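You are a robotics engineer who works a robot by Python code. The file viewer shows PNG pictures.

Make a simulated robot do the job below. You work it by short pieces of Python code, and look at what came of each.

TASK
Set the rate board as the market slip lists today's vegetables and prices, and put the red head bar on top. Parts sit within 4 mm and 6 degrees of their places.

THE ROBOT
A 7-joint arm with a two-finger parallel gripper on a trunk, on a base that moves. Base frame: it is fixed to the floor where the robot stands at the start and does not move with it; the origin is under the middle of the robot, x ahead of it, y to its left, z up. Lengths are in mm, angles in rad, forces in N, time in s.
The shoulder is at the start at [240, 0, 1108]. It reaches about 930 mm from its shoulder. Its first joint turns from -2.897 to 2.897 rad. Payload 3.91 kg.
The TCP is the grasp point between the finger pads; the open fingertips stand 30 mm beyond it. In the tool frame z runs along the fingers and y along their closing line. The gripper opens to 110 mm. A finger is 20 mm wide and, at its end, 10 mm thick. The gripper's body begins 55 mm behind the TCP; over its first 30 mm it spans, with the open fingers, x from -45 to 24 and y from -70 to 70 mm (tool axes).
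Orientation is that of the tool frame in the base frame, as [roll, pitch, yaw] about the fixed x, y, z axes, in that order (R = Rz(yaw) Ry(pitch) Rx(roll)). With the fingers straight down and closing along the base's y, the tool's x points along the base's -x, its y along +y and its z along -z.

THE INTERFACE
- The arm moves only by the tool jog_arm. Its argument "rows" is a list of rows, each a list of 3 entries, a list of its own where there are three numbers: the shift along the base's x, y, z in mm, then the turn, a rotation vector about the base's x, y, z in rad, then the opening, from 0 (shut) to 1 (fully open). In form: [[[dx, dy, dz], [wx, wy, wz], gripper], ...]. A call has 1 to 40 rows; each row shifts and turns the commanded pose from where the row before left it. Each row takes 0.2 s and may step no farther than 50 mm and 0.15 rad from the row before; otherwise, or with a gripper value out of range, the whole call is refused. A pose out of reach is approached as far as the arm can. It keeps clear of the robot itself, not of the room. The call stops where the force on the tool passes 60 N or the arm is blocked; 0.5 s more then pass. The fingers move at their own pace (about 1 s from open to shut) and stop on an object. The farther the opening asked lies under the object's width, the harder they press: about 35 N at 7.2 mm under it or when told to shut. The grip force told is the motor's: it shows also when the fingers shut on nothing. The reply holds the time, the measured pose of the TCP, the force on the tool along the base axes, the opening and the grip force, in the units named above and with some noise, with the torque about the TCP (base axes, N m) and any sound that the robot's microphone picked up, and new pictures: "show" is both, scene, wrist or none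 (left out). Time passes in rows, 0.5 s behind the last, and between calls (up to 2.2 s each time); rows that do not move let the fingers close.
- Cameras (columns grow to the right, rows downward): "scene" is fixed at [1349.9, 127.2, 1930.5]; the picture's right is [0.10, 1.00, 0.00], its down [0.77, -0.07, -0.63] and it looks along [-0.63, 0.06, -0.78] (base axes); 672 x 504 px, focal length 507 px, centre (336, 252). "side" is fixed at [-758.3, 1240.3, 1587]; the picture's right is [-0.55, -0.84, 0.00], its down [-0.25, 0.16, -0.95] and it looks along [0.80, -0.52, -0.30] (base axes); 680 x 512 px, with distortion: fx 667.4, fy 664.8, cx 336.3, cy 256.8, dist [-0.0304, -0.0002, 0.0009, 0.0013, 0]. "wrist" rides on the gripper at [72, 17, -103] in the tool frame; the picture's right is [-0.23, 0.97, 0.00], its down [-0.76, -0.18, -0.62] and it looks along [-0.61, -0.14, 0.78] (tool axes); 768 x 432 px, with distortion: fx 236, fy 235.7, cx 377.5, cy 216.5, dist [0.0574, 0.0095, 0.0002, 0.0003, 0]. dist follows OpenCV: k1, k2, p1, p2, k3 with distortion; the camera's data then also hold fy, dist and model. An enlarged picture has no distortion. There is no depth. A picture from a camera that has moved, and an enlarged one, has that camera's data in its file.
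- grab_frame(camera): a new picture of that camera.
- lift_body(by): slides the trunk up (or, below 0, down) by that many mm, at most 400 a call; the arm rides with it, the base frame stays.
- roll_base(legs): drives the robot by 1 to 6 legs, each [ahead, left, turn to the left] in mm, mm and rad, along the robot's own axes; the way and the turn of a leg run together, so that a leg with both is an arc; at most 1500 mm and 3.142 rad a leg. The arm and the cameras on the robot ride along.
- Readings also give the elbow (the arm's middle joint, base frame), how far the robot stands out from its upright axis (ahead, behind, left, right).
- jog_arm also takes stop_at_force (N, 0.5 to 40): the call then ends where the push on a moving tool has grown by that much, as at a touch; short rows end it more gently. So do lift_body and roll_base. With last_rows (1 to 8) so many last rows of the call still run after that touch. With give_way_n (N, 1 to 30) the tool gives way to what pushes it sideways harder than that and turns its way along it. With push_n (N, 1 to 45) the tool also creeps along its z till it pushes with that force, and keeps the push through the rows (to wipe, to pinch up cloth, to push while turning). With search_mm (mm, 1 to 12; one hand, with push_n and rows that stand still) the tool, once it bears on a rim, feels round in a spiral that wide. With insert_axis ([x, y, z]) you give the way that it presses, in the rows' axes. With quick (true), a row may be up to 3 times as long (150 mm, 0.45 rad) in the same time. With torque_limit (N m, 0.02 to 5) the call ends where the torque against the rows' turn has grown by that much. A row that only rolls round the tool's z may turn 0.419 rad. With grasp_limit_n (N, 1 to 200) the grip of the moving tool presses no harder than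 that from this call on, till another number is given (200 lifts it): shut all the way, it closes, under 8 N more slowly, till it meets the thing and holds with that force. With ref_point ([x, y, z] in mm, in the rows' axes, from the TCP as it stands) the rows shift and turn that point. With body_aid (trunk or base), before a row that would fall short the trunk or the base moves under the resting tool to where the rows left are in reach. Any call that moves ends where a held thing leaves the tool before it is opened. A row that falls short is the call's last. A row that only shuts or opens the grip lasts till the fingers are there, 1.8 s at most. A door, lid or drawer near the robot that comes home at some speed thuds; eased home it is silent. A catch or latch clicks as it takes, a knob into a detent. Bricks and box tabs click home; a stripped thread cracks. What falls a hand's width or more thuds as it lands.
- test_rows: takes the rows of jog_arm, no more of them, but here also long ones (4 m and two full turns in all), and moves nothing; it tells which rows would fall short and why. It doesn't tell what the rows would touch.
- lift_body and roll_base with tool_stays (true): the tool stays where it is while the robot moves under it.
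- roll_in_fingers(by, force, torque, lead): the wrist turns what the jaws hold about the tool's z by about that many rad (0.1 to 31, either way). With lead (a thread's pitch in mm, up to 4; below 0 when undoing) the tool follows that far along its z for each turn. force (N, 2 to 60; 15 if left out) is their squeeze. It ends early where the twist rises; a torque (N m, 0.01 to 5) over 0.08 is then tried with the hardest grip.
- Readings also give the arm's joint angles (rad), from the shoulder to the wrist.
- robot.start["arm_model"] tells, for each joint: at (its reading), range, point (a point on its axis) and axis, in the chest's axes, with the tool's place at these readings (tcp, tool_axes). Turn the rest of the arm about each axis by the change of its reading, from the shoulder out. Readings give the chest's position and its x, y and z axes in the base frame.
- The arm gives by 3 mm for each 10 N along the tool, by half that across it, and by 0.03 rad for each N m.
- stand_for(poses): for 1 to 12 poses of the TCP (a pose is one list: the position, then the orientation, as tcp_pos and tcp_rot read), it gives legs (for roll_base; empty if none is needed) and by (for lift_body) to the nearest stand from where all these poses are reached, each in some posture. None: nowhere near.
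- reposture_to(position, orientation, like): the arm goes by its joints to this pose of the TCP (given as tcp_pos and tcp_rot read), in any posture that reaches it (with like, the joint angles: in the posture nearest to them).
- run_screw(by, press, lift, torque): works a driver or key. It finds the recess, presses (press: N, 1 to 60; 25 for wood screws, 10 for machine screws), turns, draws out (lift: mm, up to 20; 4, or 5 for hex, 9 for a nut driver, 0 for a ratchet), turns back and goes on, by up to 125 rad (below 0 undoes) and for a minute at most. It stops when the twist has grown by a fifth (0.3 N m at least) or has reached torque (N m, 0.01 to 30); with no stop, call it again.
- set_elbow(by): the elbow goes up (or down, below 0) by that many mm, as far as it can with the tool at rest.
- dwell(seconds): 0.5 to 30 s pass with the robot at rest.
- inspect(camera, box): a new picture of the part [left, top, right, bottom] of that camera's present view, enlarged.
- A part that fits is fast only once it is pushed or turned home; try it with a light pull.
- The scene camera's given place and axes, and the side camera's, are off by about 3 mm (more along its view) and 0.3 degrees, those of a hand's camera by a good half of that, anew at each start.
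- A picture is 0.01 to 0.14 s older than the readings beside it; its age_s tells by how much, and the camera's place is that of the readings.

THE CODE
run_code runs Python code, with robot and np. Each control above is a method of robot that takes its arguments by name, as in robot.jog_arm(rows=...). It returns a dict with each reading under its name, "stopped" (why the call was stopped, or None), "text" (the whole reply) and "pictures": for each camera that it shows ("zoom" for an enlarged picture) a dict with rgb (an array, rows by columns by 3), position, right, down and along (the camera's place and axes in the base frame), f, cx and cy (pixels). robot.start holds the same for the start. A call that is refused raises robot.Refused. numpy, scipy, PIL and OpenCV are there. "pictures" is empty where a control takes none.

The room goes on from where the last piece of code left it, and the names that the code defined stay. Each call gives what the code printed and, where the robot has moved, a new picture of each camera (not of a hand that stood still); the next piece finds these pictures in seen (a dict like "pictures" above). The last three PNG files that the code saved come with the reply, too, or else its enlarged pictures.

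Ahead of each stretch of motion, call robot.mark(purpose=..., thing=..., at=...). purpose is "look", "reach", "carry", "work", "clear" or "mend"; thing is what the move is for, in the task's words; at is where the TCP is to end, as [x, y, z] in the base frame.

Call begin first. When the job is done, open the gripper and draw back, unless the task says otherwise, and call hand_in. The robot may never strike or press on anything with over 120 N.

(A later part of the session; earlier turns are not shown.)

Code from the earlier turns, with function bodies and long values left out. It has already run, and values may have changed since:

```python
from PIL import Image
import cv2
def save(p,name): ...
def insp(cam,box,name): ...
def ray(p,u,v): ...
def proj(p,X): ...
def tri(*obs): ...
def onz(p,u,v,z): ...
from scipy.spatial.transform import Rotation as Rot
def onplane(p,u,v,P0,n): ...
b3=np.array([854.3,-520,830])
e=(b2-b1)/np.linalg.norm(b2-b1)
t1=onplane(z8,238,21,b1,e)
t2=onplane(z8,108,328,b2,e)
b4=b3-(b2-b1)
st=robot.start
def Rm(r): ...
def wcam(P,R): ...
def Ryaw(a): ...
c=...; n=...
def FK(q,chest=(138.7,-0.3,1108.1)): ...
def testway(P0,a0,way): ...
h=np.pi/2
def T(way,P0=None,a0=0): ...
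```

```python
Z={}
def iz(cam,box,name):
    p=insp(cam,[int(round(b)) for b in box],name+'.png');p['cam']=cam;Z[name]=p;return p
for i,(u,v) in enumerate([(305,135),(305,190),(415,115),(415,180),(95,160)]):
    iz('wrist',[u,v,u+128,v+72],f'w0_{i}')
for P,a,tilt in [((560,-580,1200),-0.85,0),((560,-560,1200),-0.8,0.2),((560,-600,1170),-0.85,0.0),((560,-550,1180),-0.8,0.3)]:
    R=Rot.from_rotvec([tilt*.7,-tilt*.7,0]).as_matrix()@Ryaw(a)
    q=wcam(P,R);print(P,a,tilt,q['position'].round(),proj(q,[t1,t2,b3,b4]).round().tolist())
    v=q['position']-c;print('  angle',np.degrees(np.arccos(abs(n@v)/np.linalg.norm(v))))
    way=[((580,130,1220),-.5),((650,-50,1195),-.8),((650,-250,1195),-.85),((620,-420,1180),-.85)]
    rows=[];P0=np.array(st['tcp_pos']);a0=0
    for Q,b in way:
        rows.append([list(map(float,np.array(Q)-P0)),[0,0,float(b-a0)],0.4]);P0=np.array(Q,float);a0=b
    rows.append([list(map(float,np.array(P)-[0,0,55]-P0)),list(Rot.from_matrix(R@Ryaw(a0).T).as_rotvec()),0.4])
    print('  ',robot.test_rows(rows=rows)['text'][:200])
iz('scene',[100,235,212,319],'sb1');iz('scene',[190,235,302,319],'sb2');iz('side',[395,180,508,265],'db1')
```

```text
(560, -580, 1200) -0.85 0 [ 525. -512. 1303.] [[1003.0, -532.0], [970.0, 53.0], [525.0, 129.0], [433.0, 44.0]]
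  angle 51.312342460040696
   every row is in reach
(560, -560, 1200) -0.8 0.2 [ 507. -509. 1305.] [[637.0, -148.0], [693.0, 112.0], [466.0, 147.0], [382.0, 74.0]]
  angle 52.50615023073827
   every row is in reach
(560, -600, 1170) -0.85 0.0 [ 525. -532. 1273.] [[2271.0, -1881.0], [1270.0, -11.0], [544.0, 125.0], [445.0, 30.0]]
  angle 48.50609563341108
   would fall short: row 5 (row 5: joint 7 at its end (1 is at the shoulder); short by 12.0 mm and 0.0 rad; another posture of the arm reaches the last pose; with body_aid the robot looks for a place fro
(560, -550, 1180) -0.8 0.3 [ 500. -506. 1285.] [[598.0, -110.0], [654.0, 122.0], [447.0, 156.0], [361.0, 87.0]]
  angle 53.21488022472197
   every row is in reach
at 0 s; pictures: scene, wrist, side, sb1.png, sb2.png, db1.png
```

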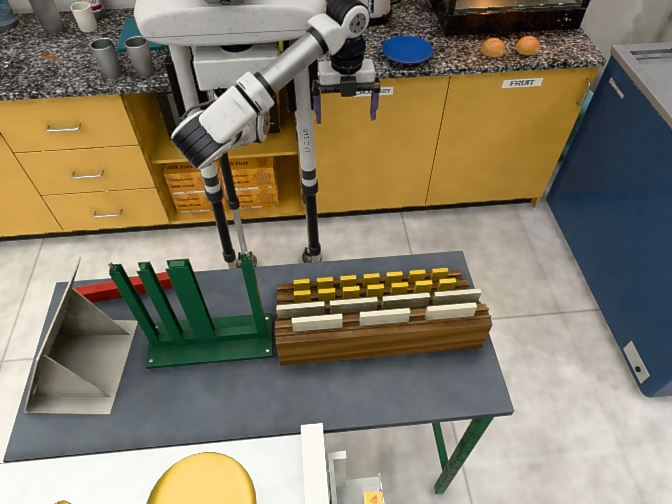

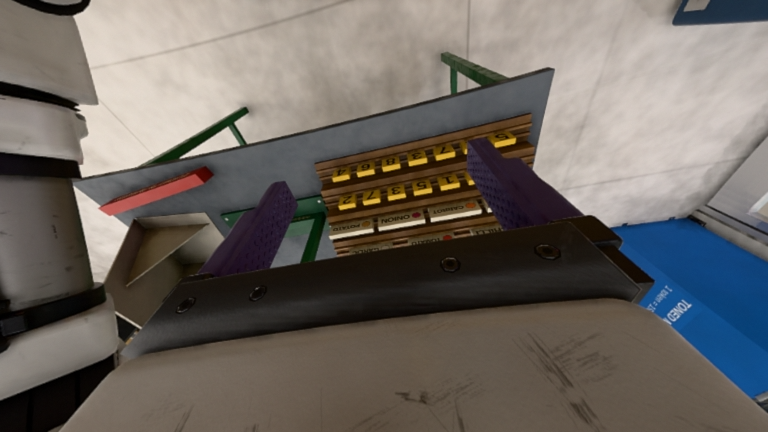

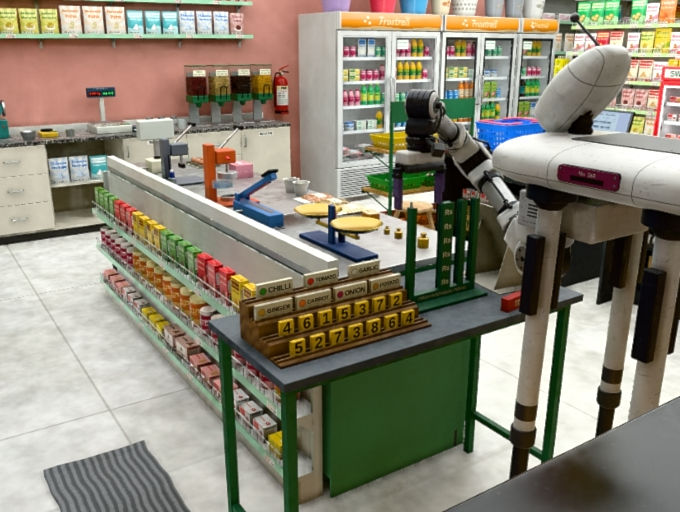

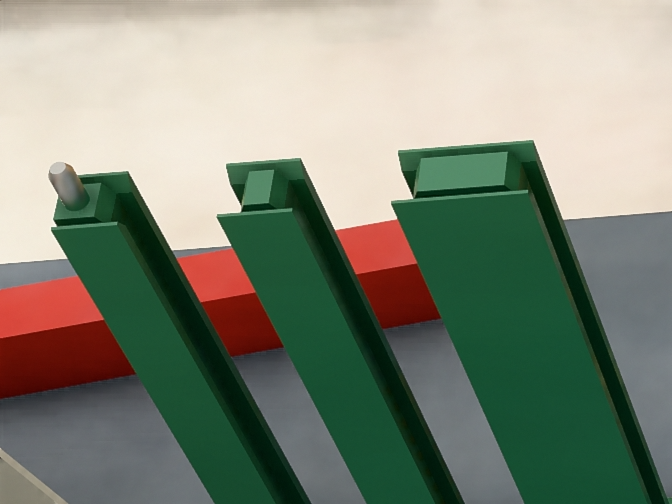

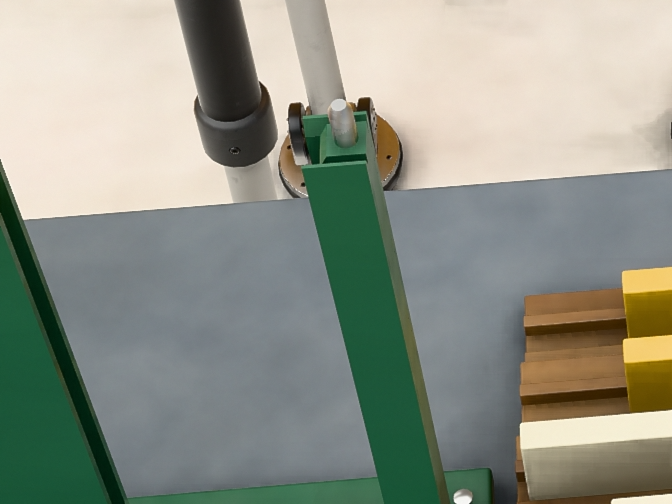

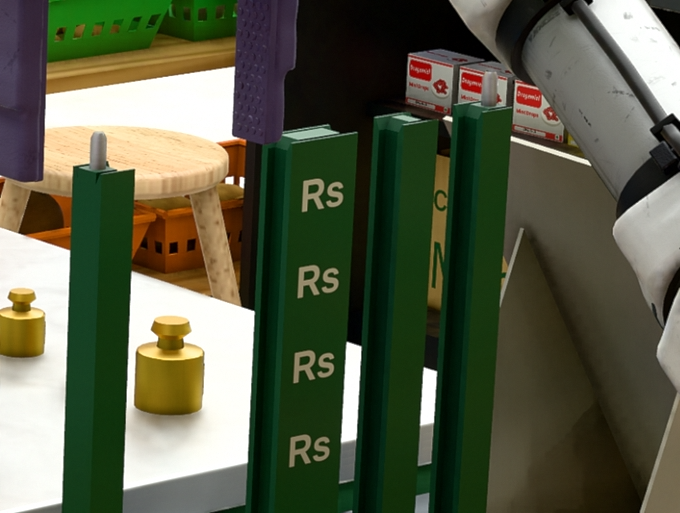

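```python
def fingerhull(gap):
    q=wcam([0,0,0],np.eye(3));pts=[]
    for sx in(-11,11):
        for sy in(-1,1):
            pts+= [[sx,sy*(gap/2+10),30],[sx,sy*(gap/2+22),-55]]
    return cv2.convexHull(proj(q,pts).astype(np.float32))
fh=fingerhull(33);print(fh[:,0].round())
grid=np.array([(1-u)*((1-v)*t1+v*t2)+u*((1-v)*b4+v*b3) for u in np.linspace(0.03,.97,5) for v in np.linspace(0.03,.97,5)])
c_=(t1+t2+b3+b4)/4
res=[]
for x in(540,580,620,660):
 for y in(-460,-500,-540,-580):
  for z in(1180,1220,1250):
   for a in(-0.9,-0.7,-0.5):
    for tx in(0,0.15,.3,.45,.6):
     for ty in(0,0.15,.3):
      R=Rot.from_rotvec([tx,-ty,0]).as_matrix()@Ryaw(a);P=np.array([x,y,z]);q=wcam(P,R);uv=proj(q,grid)
      if uv[:,0].min()<30 or uv[:,0].max()>740 or uv[:,1].min()<12: continue
      if (uv[:,1]>278-(uv[:,0]-190)*0.155-8).any(): continue
      if any(cv2.pointPolygonTest(fh,(float(u),float(v)),True)>-3 for u,v in uv): continue
      W=P-205*R[:,2];d=np.linalg.norm(W-[239,0,1163])
      v=q['position']-c_;ang=np.degrees(np.arccos(abs(n@v)/np.linalg.norm(v)))
      if d<690: res.append((round(ang),round(d),x,y,z,a,tx,ty))
res.sort();print(len(res));print(res[:40])
```

```text
[[488. 262.]
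 [486. 302.]
 [288. 326.]
 [260. 296.]
 [331. 173.]
 [415. 155.]]
62
[(55, 668, 540, -540, 1220, -0.5, 0.15, 0.3), (55, 680, 540, -540, 1250, -0.5, 0.15, 0.3), (55, 682, 540, -540, 1220, -0.5, 0.15, 0.15), (56, 654, 540, -540, 1180, -0.5, 0.15, 0.3), (56, 657, 540, -540, 1220, -0.5, 0, 0.15), (56, 670, 540, -540, 1250, -0.5, 0, 0.15), (59, 662, 580, -500, 1250, -0.5, 0.15, 0.3), (59, 672, 580, -500, 1250, -0.5, 0, 0), (59, 675, 540, -500, 1250, -0.7, 0.15, 0), (59, 679, 580, -500, 1250, -0.7, 0.15, 0.15), (60, 643, 580, -500, 1220, -0.5, 0, 0.15), (60, 646, 540, -500, 1250, -0.7, 0.15, 0.3), (60, 649, 540, -500, 1220, -0.7, 0.15, 0.15), (60, 656, 580, -500, 1250, -0.5, 0, 0.15), (60, 661, 540, -500, 1250, -0.9, 0.15, 0.15), (60, 661, 540, -500, 1250, -0.7, 0.15, 0.15), (60, 663, 540, -500, 1220, -0.9, 0.15, 0), (60, 675, 540, -500, 1250, -0.9, 0.15, 0), (61, 623, 540, -500, 1250, -0.5, 0, 0.3), (61, 625, 540, -500, 1220, -0.5, 0, 0.15), (61, 638, 540, -500, 1250, -0.5, 0, 0.15), (61, 648, 540, -500, 1180, -0.9, 0.15, 0), (61, 649, 540, -500, 1220, -0.9, 0.15, 0.15), (61, 653, 540, -500, 1250, -0.7, 0, 0), (62, 610, 540, -500, 1220, -0.5, 0, 0.3), (62, 619, 540, -500, 1180, -0.7, 0.15, 0.3), (62, 625, 540, -500, 1220, -0.7, 0, 0.15), (62, 638, 540, -500, 1250, -0.7, 0, 0.15), (63, 594, 540, -500, 1180, -0.5, 0, 0.3), (63, 609, 540, -500, 1180, -0.7, 0, 0.15), (64, 647, 620, -460, 1250, -0.5, 0, 0.15), (65, 608, 580, -460, 1250, -0.5, 0, 0.3), (65, 630, 540, -460, 1250, -0.9, 0.15, 0.15), (65, 631, 580, -460, 1250, -0.9, 0.15, 0.3), (65, 665, 620, -460, 1250, -0.7, 0, 0), (66, 591, 540, -460, 1250, -0.5, 0, 0.3), (66, 595, 580, -460, 1220, -0.5, 0, 0.3), (66, 601, 540, -460, 1220, -0.9, 0.15, 0.3), (66, 626, 580, -460, 1250, -0.7, 0, 0.15), (66, 643, 580, -460, 1250, -0.9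, 0, 0)]
at 0 s; pictures: none, as the robot has not moved
```

```python
for i in range(3):
    r=robot.grab_frame(camera='wrist');print({k:v for k,v in r.items() if k not in('pictures','text')},r['pictures']['wrist']['position'],r['pictures']['wrist']['along'])
robot.mark(purpose='look',thing='market slip',at=[540,-530,1230])
r=robot.lift_body(by=55);print(r['text'])
last=r
```

```text
{'stopped': None, 'taken': ''} [ 344.5  257.  1361.9] [ 0.6082 -0.141  -0.7812]
{'stopped': None, 'taken': ''} [ 344.5  257.  1361.9] [ 0.6082 -0.141  -0.7812]
{'stopped': None, 'taken': ''} [ 344.5  257.  1361.9] [ 0.6082 -0.141  -0.7812]
time_s: 1.3
tcp_pos: [417.9, 239.6, 1313.4]
tcp_rot: [3.141, 0.0, 3.141]
wrist_force: [-0.8, -1.1, -0.3]
ft_torque: [0.04, 0.02, -0.01]
finger_gap: 110.2
gripper_force: 0.1
joint angles: [0.264, 2.047, -0.812, 1.95, -0.778, 1.981, -1.087]
elbow: [545.5, -56.9, 1353.3]
trunk travel left (down, up): [-678.0, 4.0]
robot x, y, heading: [2.1, -0.1, -0.003]
stands out: [622.0, 340.0, 340.0, 340.0]
chest position: [139.8, 0.6, 1164.6]
chest axes: [[1.0, 0.0, -0.0002], [0.0, 1.0, 0.0], [0.0002, 0.0, 1.0]]
at 1 s; pictures: scene, wrist, side
```

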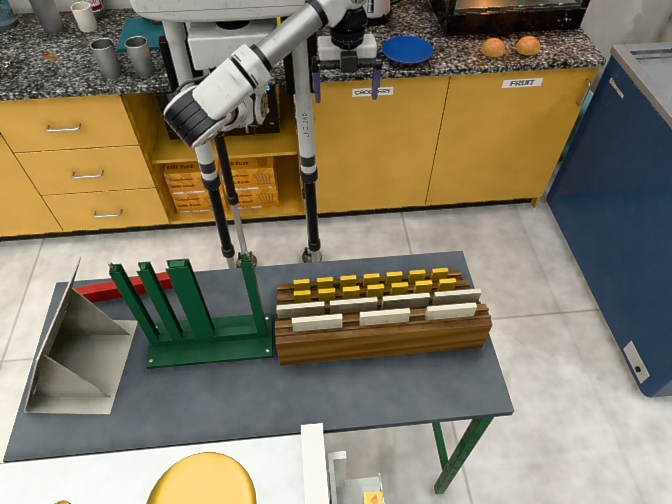

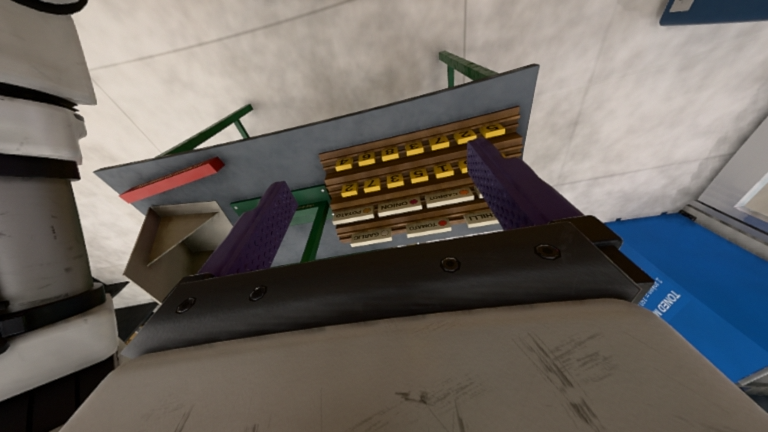

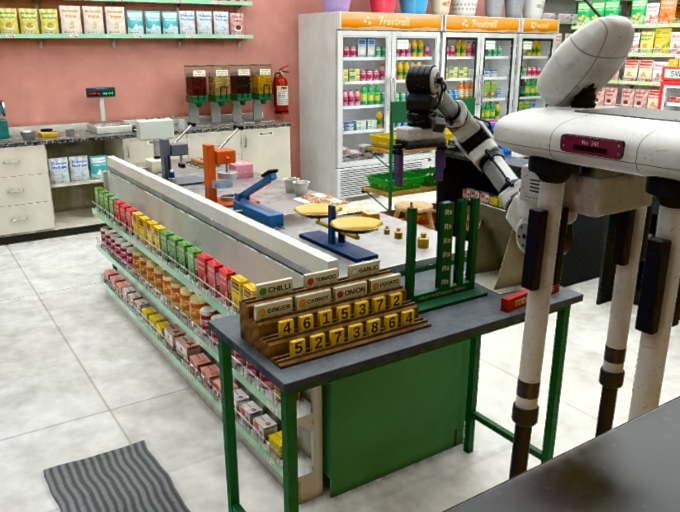

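```python
from scipy.spatial.transform import Slerp
w1=seen['wrist'];print(w1['position'],Rm(last['tcp_rot']).T@(w1['position']-np.array(last['tcp_pos'])))
Z['w1full']=dict(w1,cam='wrist')
S=dict(P=np.array(last['tcp_pos'],float),R=Rm(last['tcp_rot']),g=1.0)
def plan(way,g=None,vmax=45,acc=14,blend=60,wmax=0.12,g_at=0.0,vend=None):
    """way: list of (P,R or None[,blend]); rounded corners, eased ends"""
    Ps=[S['P']];Rs=[S['R']];bl=[0]
    for wp in way:
        Ps.append(np.array(wp[0],float));Rs.append(Rs[-1] if wp[1] is None else wp[1]);bl.append(wp[2] if len(wp)>2 else blend)
    L=[max(np.linalg.norm(Ps[i+1]-Ps[i]),1e-6) for i in range(len(way))]
    pts=[Ps[0]];us=[0.]
    def line(Q,u):
        A=pts[-1];u0=us[-1]
        for t in np.linspace(0,1,60)[1:]: pts.append(A+(Q-A)*t);us.append(u0+(u-u0)*t)
    for i in range(1,len(Ps)-1):
        d0=min(bl[i],L[i-1]*(0.5 if i>1 else 1));d1=min(bl[i],L[i]*(0.5 if i<len(Ps)-2 else 1))
        A=Ps[i]+(Ps[i-1]-Ps[i])*d0/L[i-1];B=Ps[i]+(Ps[i+1]-Ps[i])*d1/L[i];ua=i-d0/L[i-1];ub=i+d1/L[i]
        line(A,ua)
        for t in np.linspace(0,1,40)[1:]:
            pts.append((1-t)**2*A+2*t*(1-t)*Ps[i]+t*t*B);us.append((1-t)**2*ua+2*t*(1-t)*i+t*t*ub)
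    line(Ps[-1],len(Ps)-1)
    pts=np.array(pts);us=np.clip(us,0,len(Ps)-1)
    sl=Slerp(range(len(Ps)),Rot.from_matrix(Rs));RR=sl(us)
    dp=np.linalg.norm(np.diff(pts,axis=0),axis=1);dr=(RR[1:]*RR[:-1].inv()).magnitude()
    s=np.r_[0,np.cumsum(np.maximum(dp,dr*vmax/wmax)+1e-9)]
    N=1
    while True:
        v=np.minimum(np.minimum(acc*np.arange(1,N+1),(vend or acc)*np.arange(N,0,-1)),vmax)
        if v.sum()>=s[-1]:break
        N+=1
    sk=np.cumsum(v)*s[-1]/v.sum()
    rows=[];P=S['P'];R=Rot.from_matrix(S['R']);g=S['g'] if g is None else g;tr=[]
    for k,x in enumerate(sk):
        Q=np.array([np.interp(x,s,pts[:,j]) for j in range(3)]);Rq=sl(min(np.interp(x,s,us),len(Ps)-1))
        rows.append([[float(a) for a in Q-P],[float(a) for a in (Rq*R.inv()).as_rotvec()],float(g if x>=g_at*s[-1] else S['g'])]);P=Q;R=Rq;tr.append(Q)
    return rows,Ps[-1],Rs[-1],g,np.array(tr)
def brief(r):
    print('t',r['time_s'],'stop',r['stopped'],'P',r['tcp_pos'],'rot',r['tcp_rot'],'F',r['wrist_force'],'T',r['ft_torque'],'gap',r['finger_gap'],'gf',r['gripper_force'],'q',r['joint angles'],'elb',r['elbow'])
def go(way,g=None,test=True,kw={},**k):
    global last
    rows,P,R,g,tr=plan(way,g,**k)
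    assert len(rows)<=40,len(rows)
    if test:
        t=robot.test_rows(rows=rows)['text']
        if 'every row is in reach' not in t: raise Exception(t)
    last=robot.jog_arm(rows=rows,**kw);brief(last)
    if last['stopped']:
        S.update(P=np.array(last['tcp_pos'],float),R=Rm(last['tcp_rot']),g=g);print(last['text'])
    else: S.update(P=P,R=R,g=g)
    return last
Rlook=Rot.from_rotvec([0.1,-0.25,0]).as_matrix()@Ryaw(-0.65)
print(proj(wcam((540,-525,1235),Rlook),[t1,t2,b3,b4]).round())
go([((610,80,1270),Ryaw(-.45),150),((650,-250,1250),Ryaw(-.75),150),((540,-525,1235),Rlook)],g=0.3)
```

```text
[ 346.1  257.3 1416.4] [  71.81047736   17.71848458 -102.98951716]
[[546.  -9.]
 [578. 155.]
 [430. 148.]
 [362.  71.]]
t 6.0 stop None P [537.9, -527.4, 1233.8] rot [2.906, 0.137, 2.476] F [-1.0, 0.3, 0.2] T [-0.03, 0.0, -0.03] gap 33.1 gf 0.1 q [1.67, 1.813, -1.145, 1.051, -1.328, 1.888, -2.965] elb [239.2, -346.2, 1267.1]
at 6 s; pictures: scene, wrist, side
```

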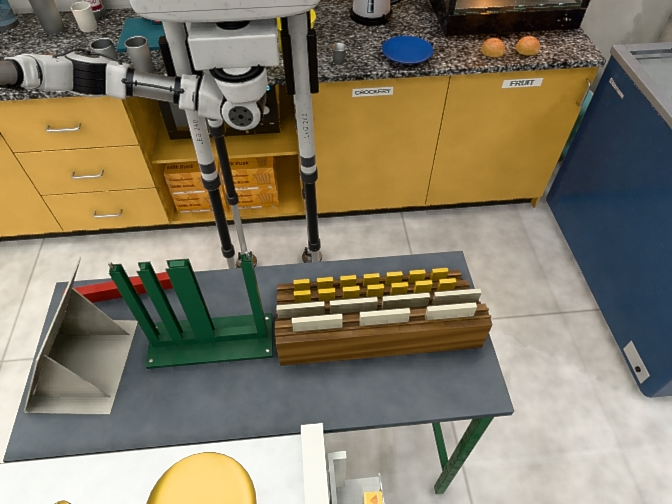

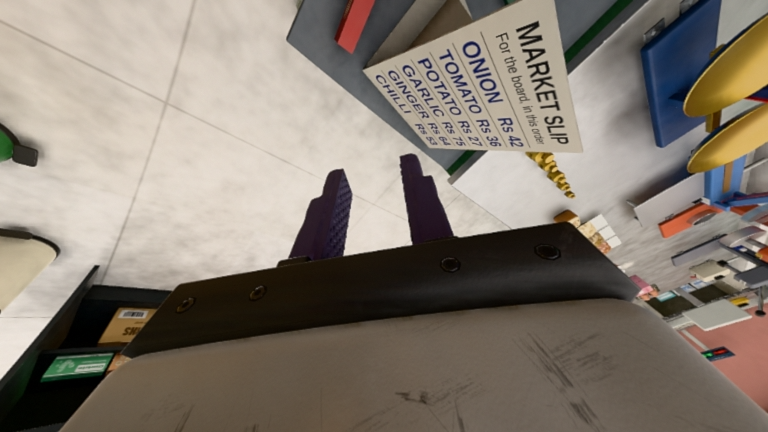

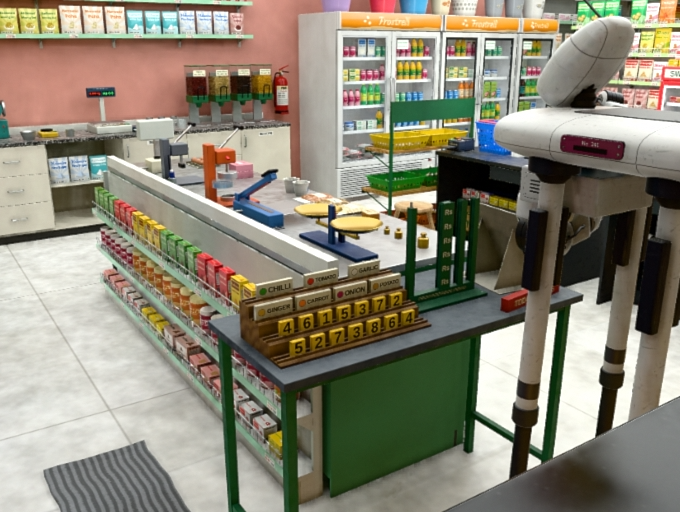

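```python
Z['w2full']=dict(seen['wrist'],cam='wrist')
a=iz('wrist',[330,0,610,160],'slipA');b=iz('wrist',[385,85,535,165],'slipB')
def rect(p,O,ex,ey,W,H,s=1.0):
    xs,ys=np.meshgrid(np.arange(int(W*s))/s,np.arange(int(H*s))/s)
    X=np.array(O,float)+xs[...,None]*np.array(ex)+ys[...,None]*np.array(ey)
    uv=proj(p,X.reshape(-1,3)).reshape(*xs.shape,2).astype(np.float32)
    return cv2.remap(p['rgb'],uv[...,0],uv[...,1],cv2.INTER_CUBIC)
ey=(b4-t1)/np.linalg.norm(b4-t1)
Image.fromarray(np.hstack([rect(p,t1-20*e-20*ey,e,ey,280,340,2) for p in(a,b)])).save('slip.png')
```

```text
at 6 s; pictures: slipA.png, slipB.png, slip.png
```

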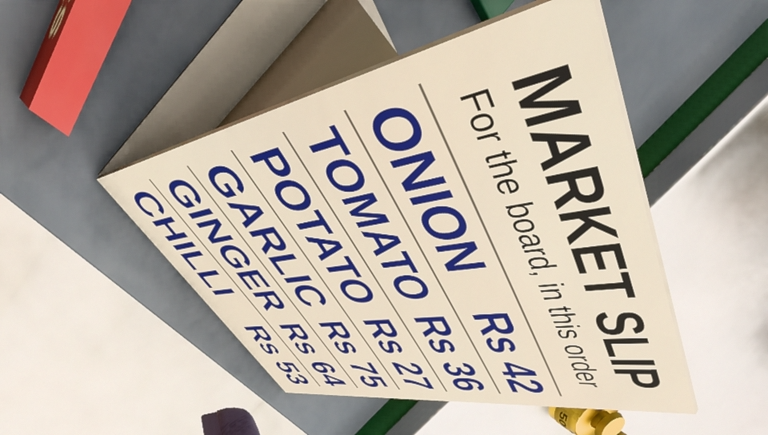

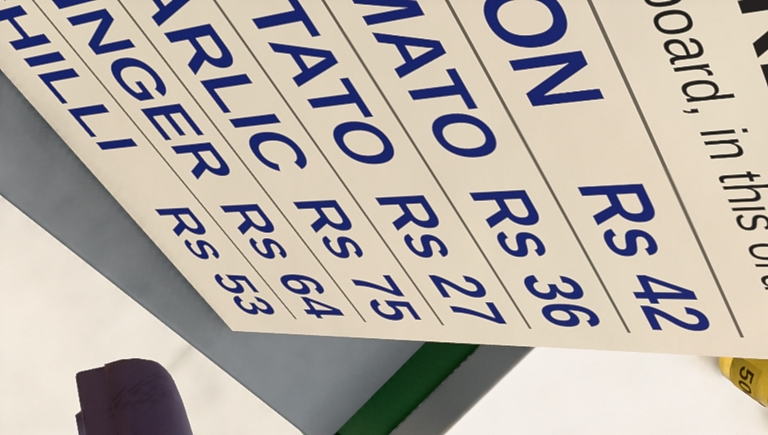

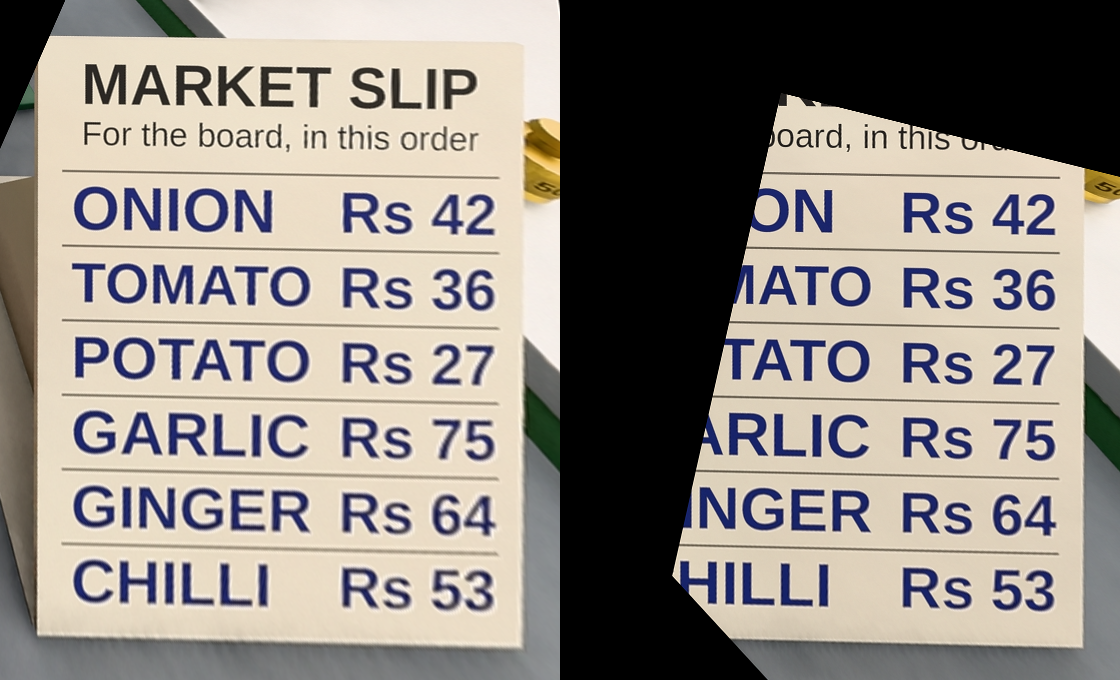

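```python
iz('wrist',[300,0,428,72],'w2bar')
iz('side',[240,265,353,350],'dr1');iz('side',[325,250,438,335],'dr2');iz('side',[270,290,383,375],'dr3');iz('side',[395,180,508,265],'db2');iz('side',[395,245,508,330],'db3');iz('side',[470,250,583,335],'dbar')
iz('scene',[60,250,188,346],'sbar');iz('scene',[140,290,280,395],'sb3')
iz('scene',[268,262,380,346],'sr1');iz('scene',[325,258,437,342],'sr2');iz('scene',[385,254,497,338],'sr3')
```

```text
at 6 s; pictures: sr1.png, sr2.png, sr3.png
```

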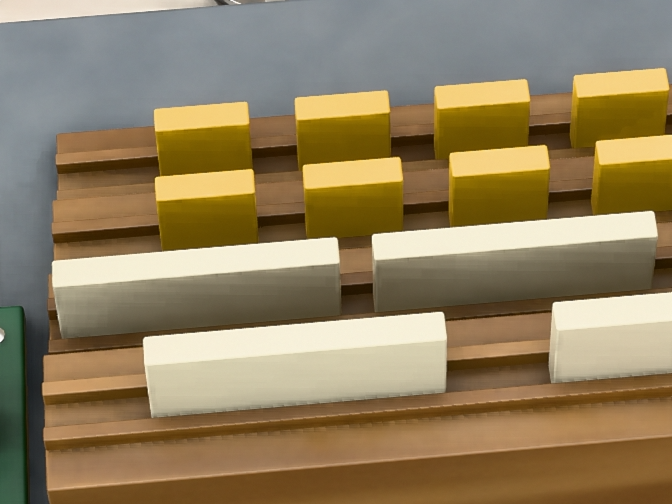

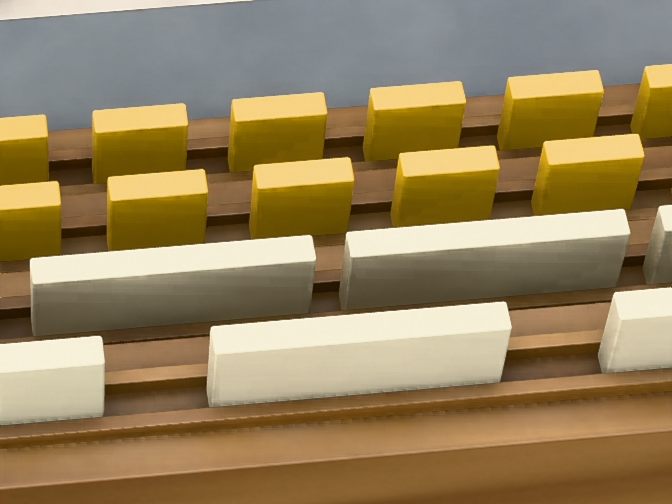

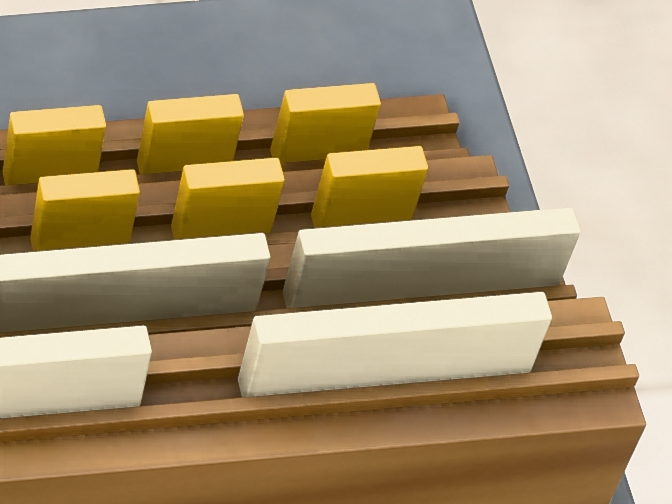

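View /workdir/runs/start0/dr1.png

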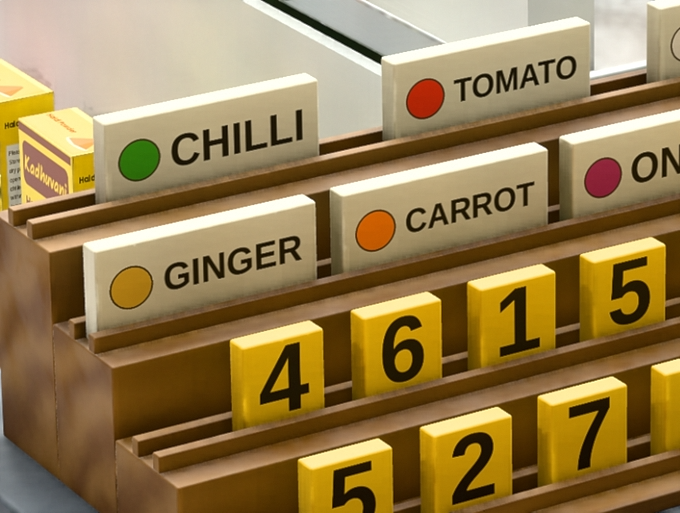

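View /workdir/runs/start0/dr2.png

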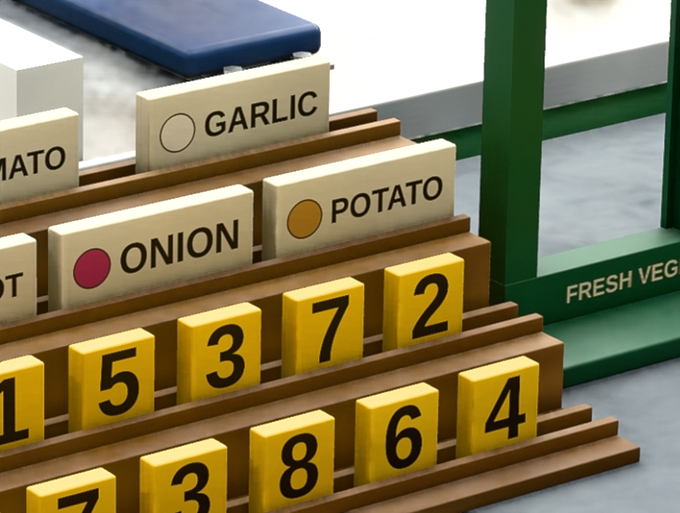

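View /workdir/runs/start0/w0_0.png

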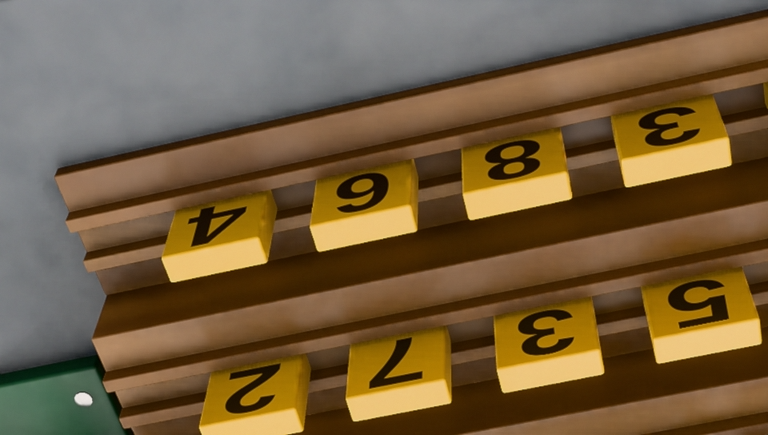

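```python
SC={'A0':('sr1',[(155,109),(248,102),(249,125),(155,132)]),'A1':('sr1',[(295,98),(389,91),(390,114),(296,121)]),'A2':('sr1',[(434,87),(528,80),(530,103),(436,110)]),'A3':('sr1',[(573,76),(666,69),(669,91),(576,99)]),
'B0':('sr1',[(156,177),(254,170),(255,194),(157,201)]),'B1':('sr1',[(303,165),(401,158),(403,182),(305,189)]),'B2':('sr1',[(449,153),(547,146),(550,170),(452,177)]),
'C0':('sr1',[(53,261),(338,238),(340,262),(53,285)]),'C1':('sr1',[(372,235),(654,211),(658,235),(375,258)]),'D0':('sr1',[(144,338),(444,312),(446,338),(145,363)]),
'A4':('sr2',[(370,88),(463,81),(466,104),(373,111)]),'A5':('sr2',[(507,77),(600,70),(604,93),(511,100)]),'B3':('sr2',[(253,165),(351,157),(354,181),(256,189)]),'B4':('sr2',[(399,153),(495,146),(499,169),(403,177)]),'B5':('sr2',[(543,141),(640,134),(644,157),(548,165)]),
'C2':('sr2',[(346,232),(625,209),(630,233),(350,256)]),'D1':('sr2',[(210,327),(507,302),(511,327),(214,353)]),
'A6':('sr3',[(285,90),(376,83),(381,105),(290,112)]),'B6':('sr3',[(327,153),(423,146),(428,169),(332,177)]),'C3':('sr3',[(298,231),(573,208),(580,231),(304,254)]),'D2':('sr3',[(254,316),(545,292),(552,317),(259,343)])}
SD={'D2':('dr1',(317,78),(103,120)),'C3':('dr1',(315,200),(93,249)),'D1':('dr1',(590,21),(391,62)),'B6':('dr1',(322,328),(242,348)),'A6':('dr1',(391,446),(310,468)),
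'D0':('dr2',(330,60),(147,97)),'C0':('dr2',(455,143),(273,183)),'C1':('dr2',(253,188),(59,231)),'B0':('dr2',(464,258),(396,274)),'A0':('dr2',(539,361),(472,379))}
for k,(n_,a,b) in SD.items():
    print(k,tri((Z[n_],*a),(Z[SC[k][0]],*SC[k][1][0])),tri((Z[n_],*b),(Z[SC[k][0]],*SC[k][1][1])))
print('w',tri((Z['w0_0'],162,258),(Z['sr1'],155,109)),tri((Z['w0_0'],268,262),(Z['sr1'],249,125)),tri((Z['w0_0'],451,404),(Z['sr1'],403,182)))
print('board',tri((Z['db1'],357,133),(Z['sb1'],398,151)),tri((Z['db1'],438,121),(Z['sb1'],226,164)),tri((Z['db1'],135,170),(Z['sb2'],303,116)))
```

```text
D2 (array([762. , 386.8, 983.2]), [0.2, 0.2]) (array([762.6, 496. , 984.1]), [0.3, 0.3])
C3 (array([704. , 421.6, 949.1]), [0.1, 0.1]) (array([704. , 531.3, 949.5]), [0.1, 0.1])
D1 (array([762.5, 236.6, 983.2]), [0.4, 0.4]) (array([762.6, 346.9, 983.3]), [0.1, 0.1])
B6 (array([644.9, 452.3, 915.3]), [0.1, 0.1]) (array([644.9, 492.1, 915.2]), [0.3, 0.3])
A6 (array([586.9, 452.5, 881.7]), [0.2, 0.2]) (array([586.8, 492.3, 881.6]), [0.1, 0.1])
D0 (array([762.6,  87.2, 982.9]), [0.8, 0.8]) (array([762.7, 197. , 983.4]), [0.3, 0.3])
C0 (array([704.4,  52.8, 949.4]), [0.6, 0.6]) (array([705. , 162.6, 949.7]), [0.0, 0.0])
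C1 (array([704.5, 175.4, 949.6]), [0.5, 0.5]) (array([704.6, 285.3, 950. ]), [0.0, 0.0])
B0 (array([645.8,  92.7, 915.4]), [0.5, 0.5]) (array([646.5, 132.7, 915.4]), [0.1, 0.1])
A0 (array([587.7,  92.8, 882. ]), [0.4, 0.4]) (array([587.9, 132.5, 881.8]), [0.1, 0.1])
w (array([585.6,  93.3, 878.5]), [0.3, 0.3]) (array([597. , 132.4, 877.6]), [0.1, 0.1]) (array([655.3, 192. , 911.3]), [0.4, 0.4])
board (array([ 703.9, -147.4, 1142.9]), [0.9, 0.9]) (array([ 703.5, -203.1, 1142.4]), [0.9, 0.9]) (array([ 703.3,   -1.9, 1142.7]), [0.6, 0.6])
at 6 s; pictures: none, as the robot has not moved
```

```python
RG=Ryaw(-h)
robot.mark(purpose='reach',thing='CHILLI name tile',at=[767,441,991])
go([((650,-280,1240),Ryaw(-1.1),150),((705,-45,1225),RG)],g=0.25)
p=robot.grab_frame(camera='wrist')['pictures']['wrist'];Z['w3full']=dict(p,cam='wrist');print(p['position'],p['along'],RG.T@(p['position']-S['P']))
iz('scene',[130,110,298,236],'s3hand');iz('scene',[160,190,272,274],'s3f');iz('side',[385,140,498,225],'d3f')
```

```text
t 9.3 stop None P [705.1, -44.9, 1223.5] rot [-3.137, -0.006, 1.57] F [0.9, -0.3, 0.2] T [0.01, -0.01, 0.0] gap 27.3 gf 0.1 q [1.049, 2.051, -1.288, 1.658, -1.052, 1.778, -0.836] elb [426.1, -255.4, 1337.0]
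[ 723.    28.3 1329.2] [-0.1438 -0.6044 -0.7836] [  73.3   18.  -104.2]
at 9 s; pictures: scene, wrist, side, s3hand.png, s3f.png, d3f.png
```

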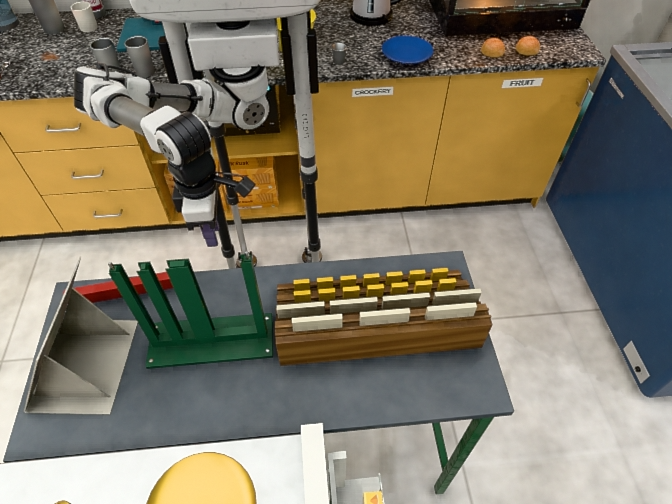

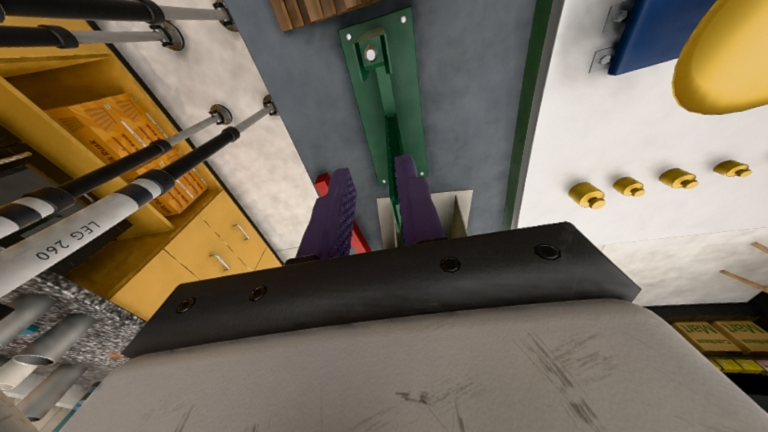

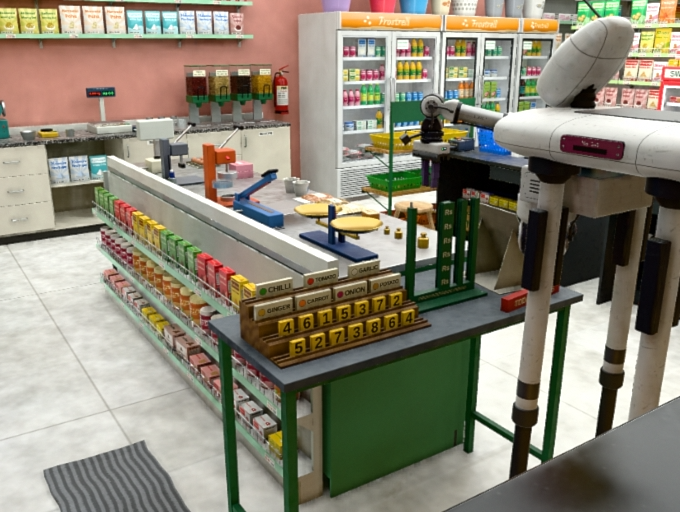

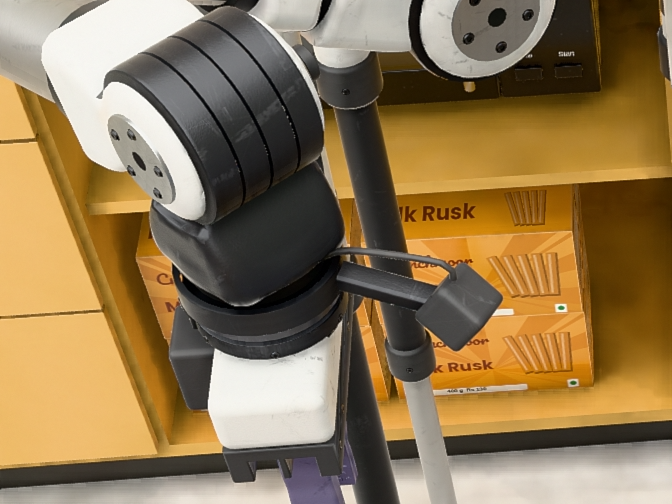

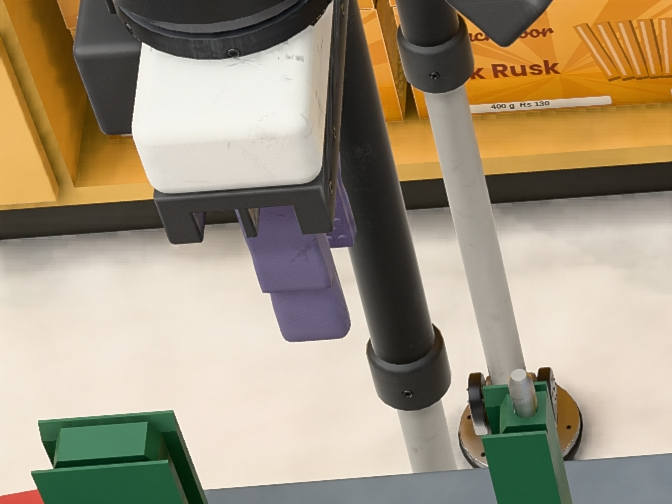

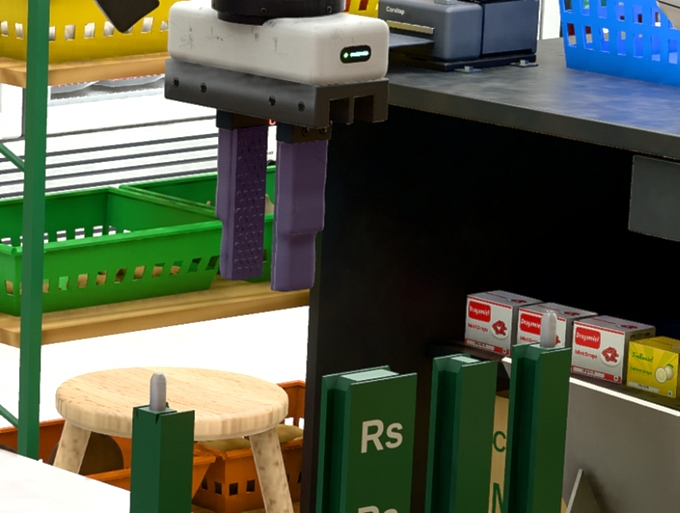

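```python
iz('wrist',[262,0,390,72],'w3r');iz('wrist',[312,8,440,80],'w3a');iz('wrist',[320,135,448,207],'w3b');iz('wrist',[325,180,453,252],'w3c')
def fingers(P,R,gap):
    return np.array([np.array(P)+R@np.array([sx*10,sy*(gap/2+t),30]) for sy in(-1,1) for t in(0,10) for sx in(-1,1)])
F=fingers(last['tcp_pos'],Rm(last['tcp_rot']),27.3)
for k in('s3f','d3f','w3b'):print(k,proj(Z[k],F).round().tolist())
print(F.round(1).tolist())
print(FK(last['joint angles'],last['chest position'])[0][-1],last['chest position'],last['robot x, y, heading'],last['chest axes'])
```

```text
s3f [[293.0, 269.0], [356.0, 264.0], [295.0, 245.0], [357.0, 241.0], [288.0, 334.0], [352.0, 330.0], [286.0, 359.0], [350.0, 354.0]]
d3f [[297.0, 301.0], [266.0, 305.0], [310.0, 304.0], [279.0, 309.0], [260.0, 292.0], [229.0, 296.0], [247.0, 289.0], [216.0, 293.0]]
w3b [[243.0, 355.0], [192.0, 198.0], [159.0, 371.0], [101.0, 218.0], [481.0, 308.0], [449.0, 143.0], [572.0, 290.0], [546.0, 122.0]]
[[691.3, -54.7, 1193.5], [691.3, -34.7, 1193.6], [681.3, -54.7, 1193.5], [681.3, -34.7, 1193.7], [718.6, -54.7, 1193.4], [718.6, -34.7, 1193.5], [728.6, -54.7, 1193.3], [728.6, -34.7, 1193.5]]
[ 706.24810302  -44.48402248 1224.13059976] [140.9, 0.1, 1162.8] [2.1, -0.1, -0.003] [[1.0, 0.0, -0.0002], [0.0, 1.0, 0.0001], [0.0002, -0.0001, 1.0]]
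at 9 s; pictures: w3a.png, w3b.png, w3c.png
```

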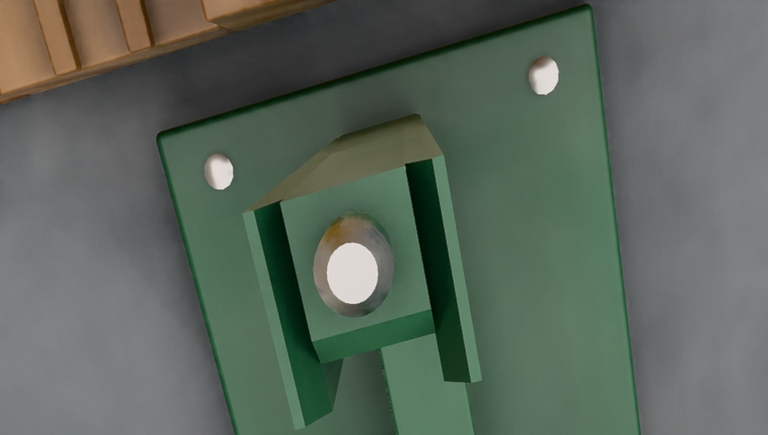

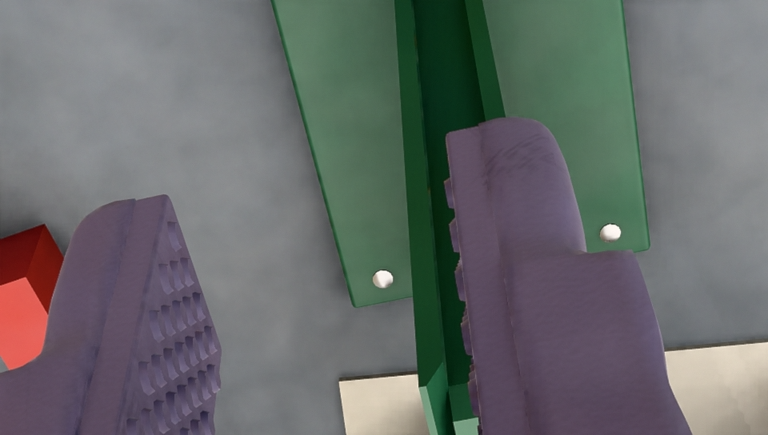

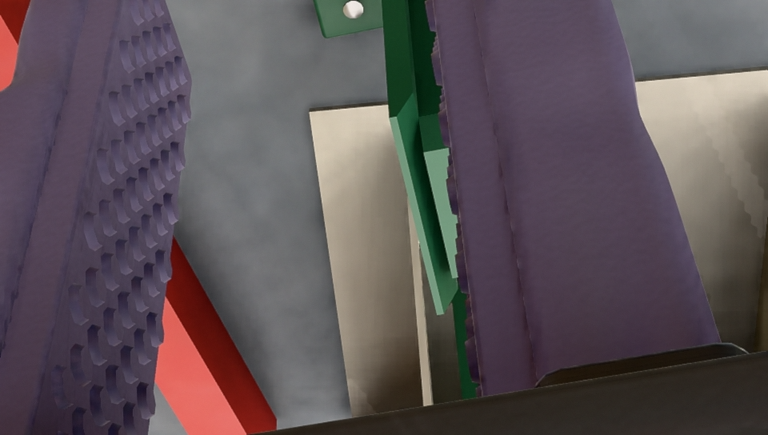

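```python
POSE={'w0':(st['tcp_pos'],st['tcp_rot']),'w3':(last['tcp_pos'],last['tcp_rot'])}
LOG=[last]
for tgt in[(767,441,985),(709,476,950),(650,472,918),(592,472,885)]:
    print(T([((720,130,1215),-h),((tgt[0],tgt[1],1060),-h),(tgt,-h)],S['P'],-h))
go([((720,130,1215),RG,120),((766,441,1075),RG,60),((766,441,1035),RG)],g=0.25)
LOG.append(last);POSE['w4']=(last['tcp_pos'],last['tcp_rot'])
p=robot.grab_frame(camera='wrist')['pictures']['wrist'];Z['w4full']=dict(p,cam='wrist');print(p['position'],p['along'],RG.T@(p['position']-S['P']))
def around(cam,X,name,k=6):
    p=robot.start['pictures'][cam] if cam!='wrist' else wcam(S['P'],S['R'])
    W,H={'scene':(672,504),'side':(680,512),'wrist':(768,432)}[cam]
    u,v=proj(p,X)[0];w_=W/k/2;h_=H/k/2
    u=np.clip(u,w_,W-w_);v=np.clip(v,h_,H-h_)
    return iz(cam,[u-w_,v-h_,u+w_,v+h_],name)
around('scene',[766,441,990],'s4');around('side',[766,441,1000],'d4');iz('wrist',[250,50,506,230],'w4')
```

```text
every row is in reach
every row is in reach
every row is in reach
every row is in reach
t 12.7 stop None P [768.0, 441.0, 1033.2] rot [3.141, 0.001, 1.57] F [0.0, 0.7, 0.0] T [-0.01, 0.0, -0.01] gap 27.3 gf 0.0 q [-0.304, 1.752, -1.724, 0.794, -1.335, 1.592, -0.487] elb [567.1, 139.3, 1222.3]
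[ 784.2  514.1 1137.5] [-0.1397 -0.6083 -0.7813] [  73.1   18.2 -102.5]
at 13 s; pictures: scene, wrist, side, s4.png, d4.png, w4.png
```

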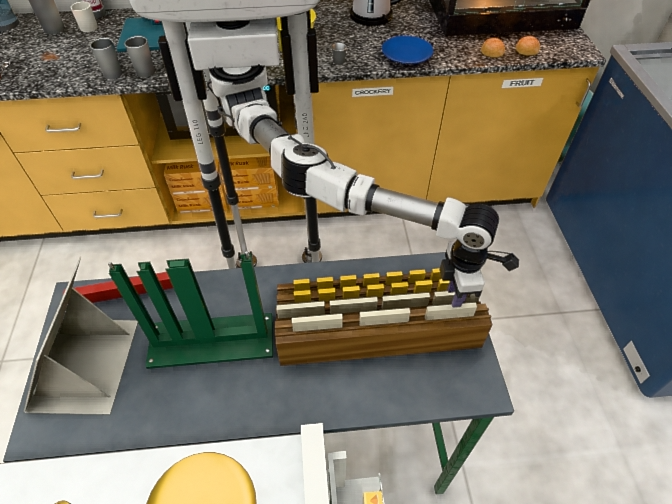

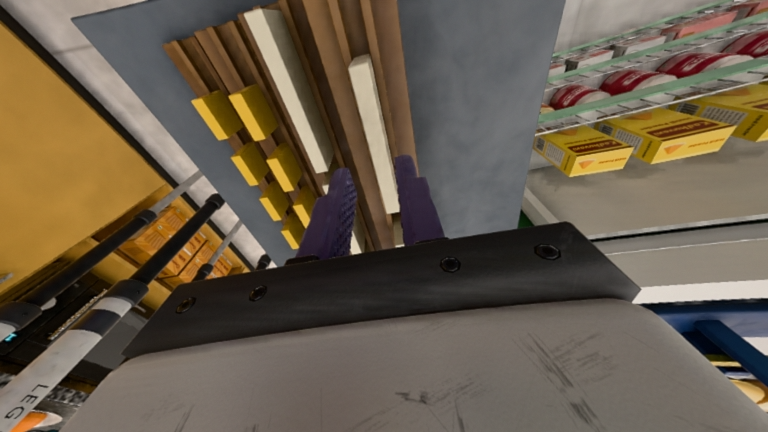

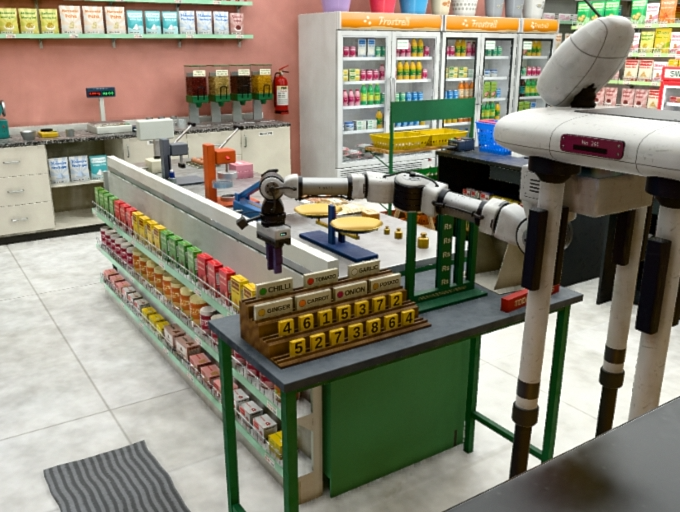

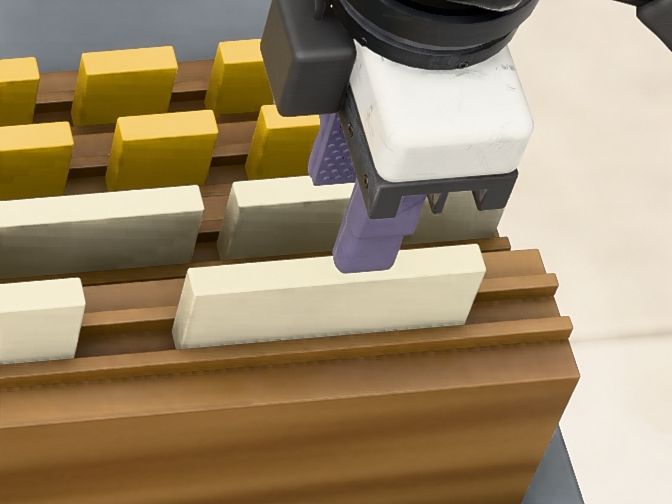

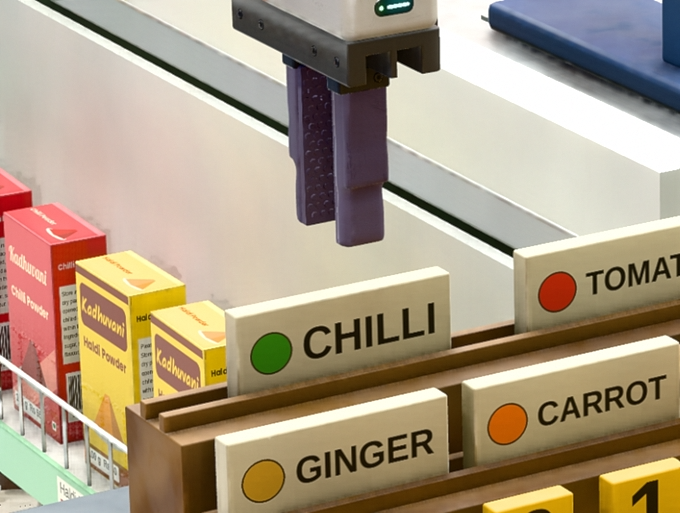

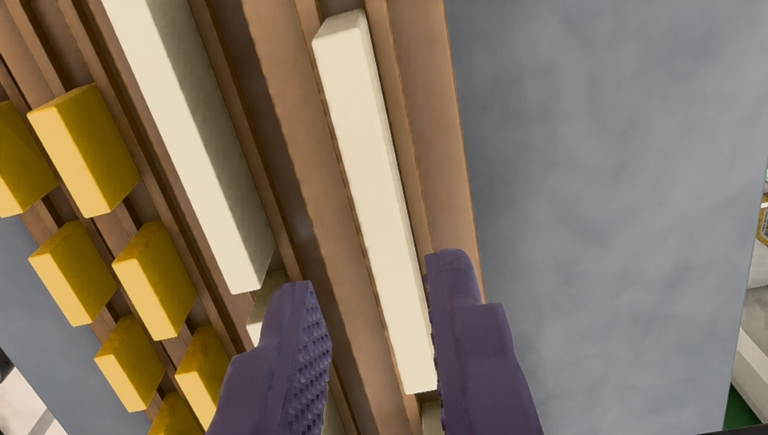

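```python
iz('wrist',[300,40,428,112],'w4a');iz('wrist',[300,150,428,222],'w4b');iz('wrist',[180,80,308,152],'w4c')
for k in('w4','w4a','w4b','w4full'):print(Z[k]['position'])
print(seen['wrist']['position'])
```

```text
[ 784.2  514.1 1137.5]
[ 784.2  514.1 1137.5]
[ 784.2  514.1 1137.5]
[ 784.2  514.1 1137.5]
[ 784.2  514.1 1137.5]
at 13 s; pictures: w4a.png, w4b.png, w4c.png
```

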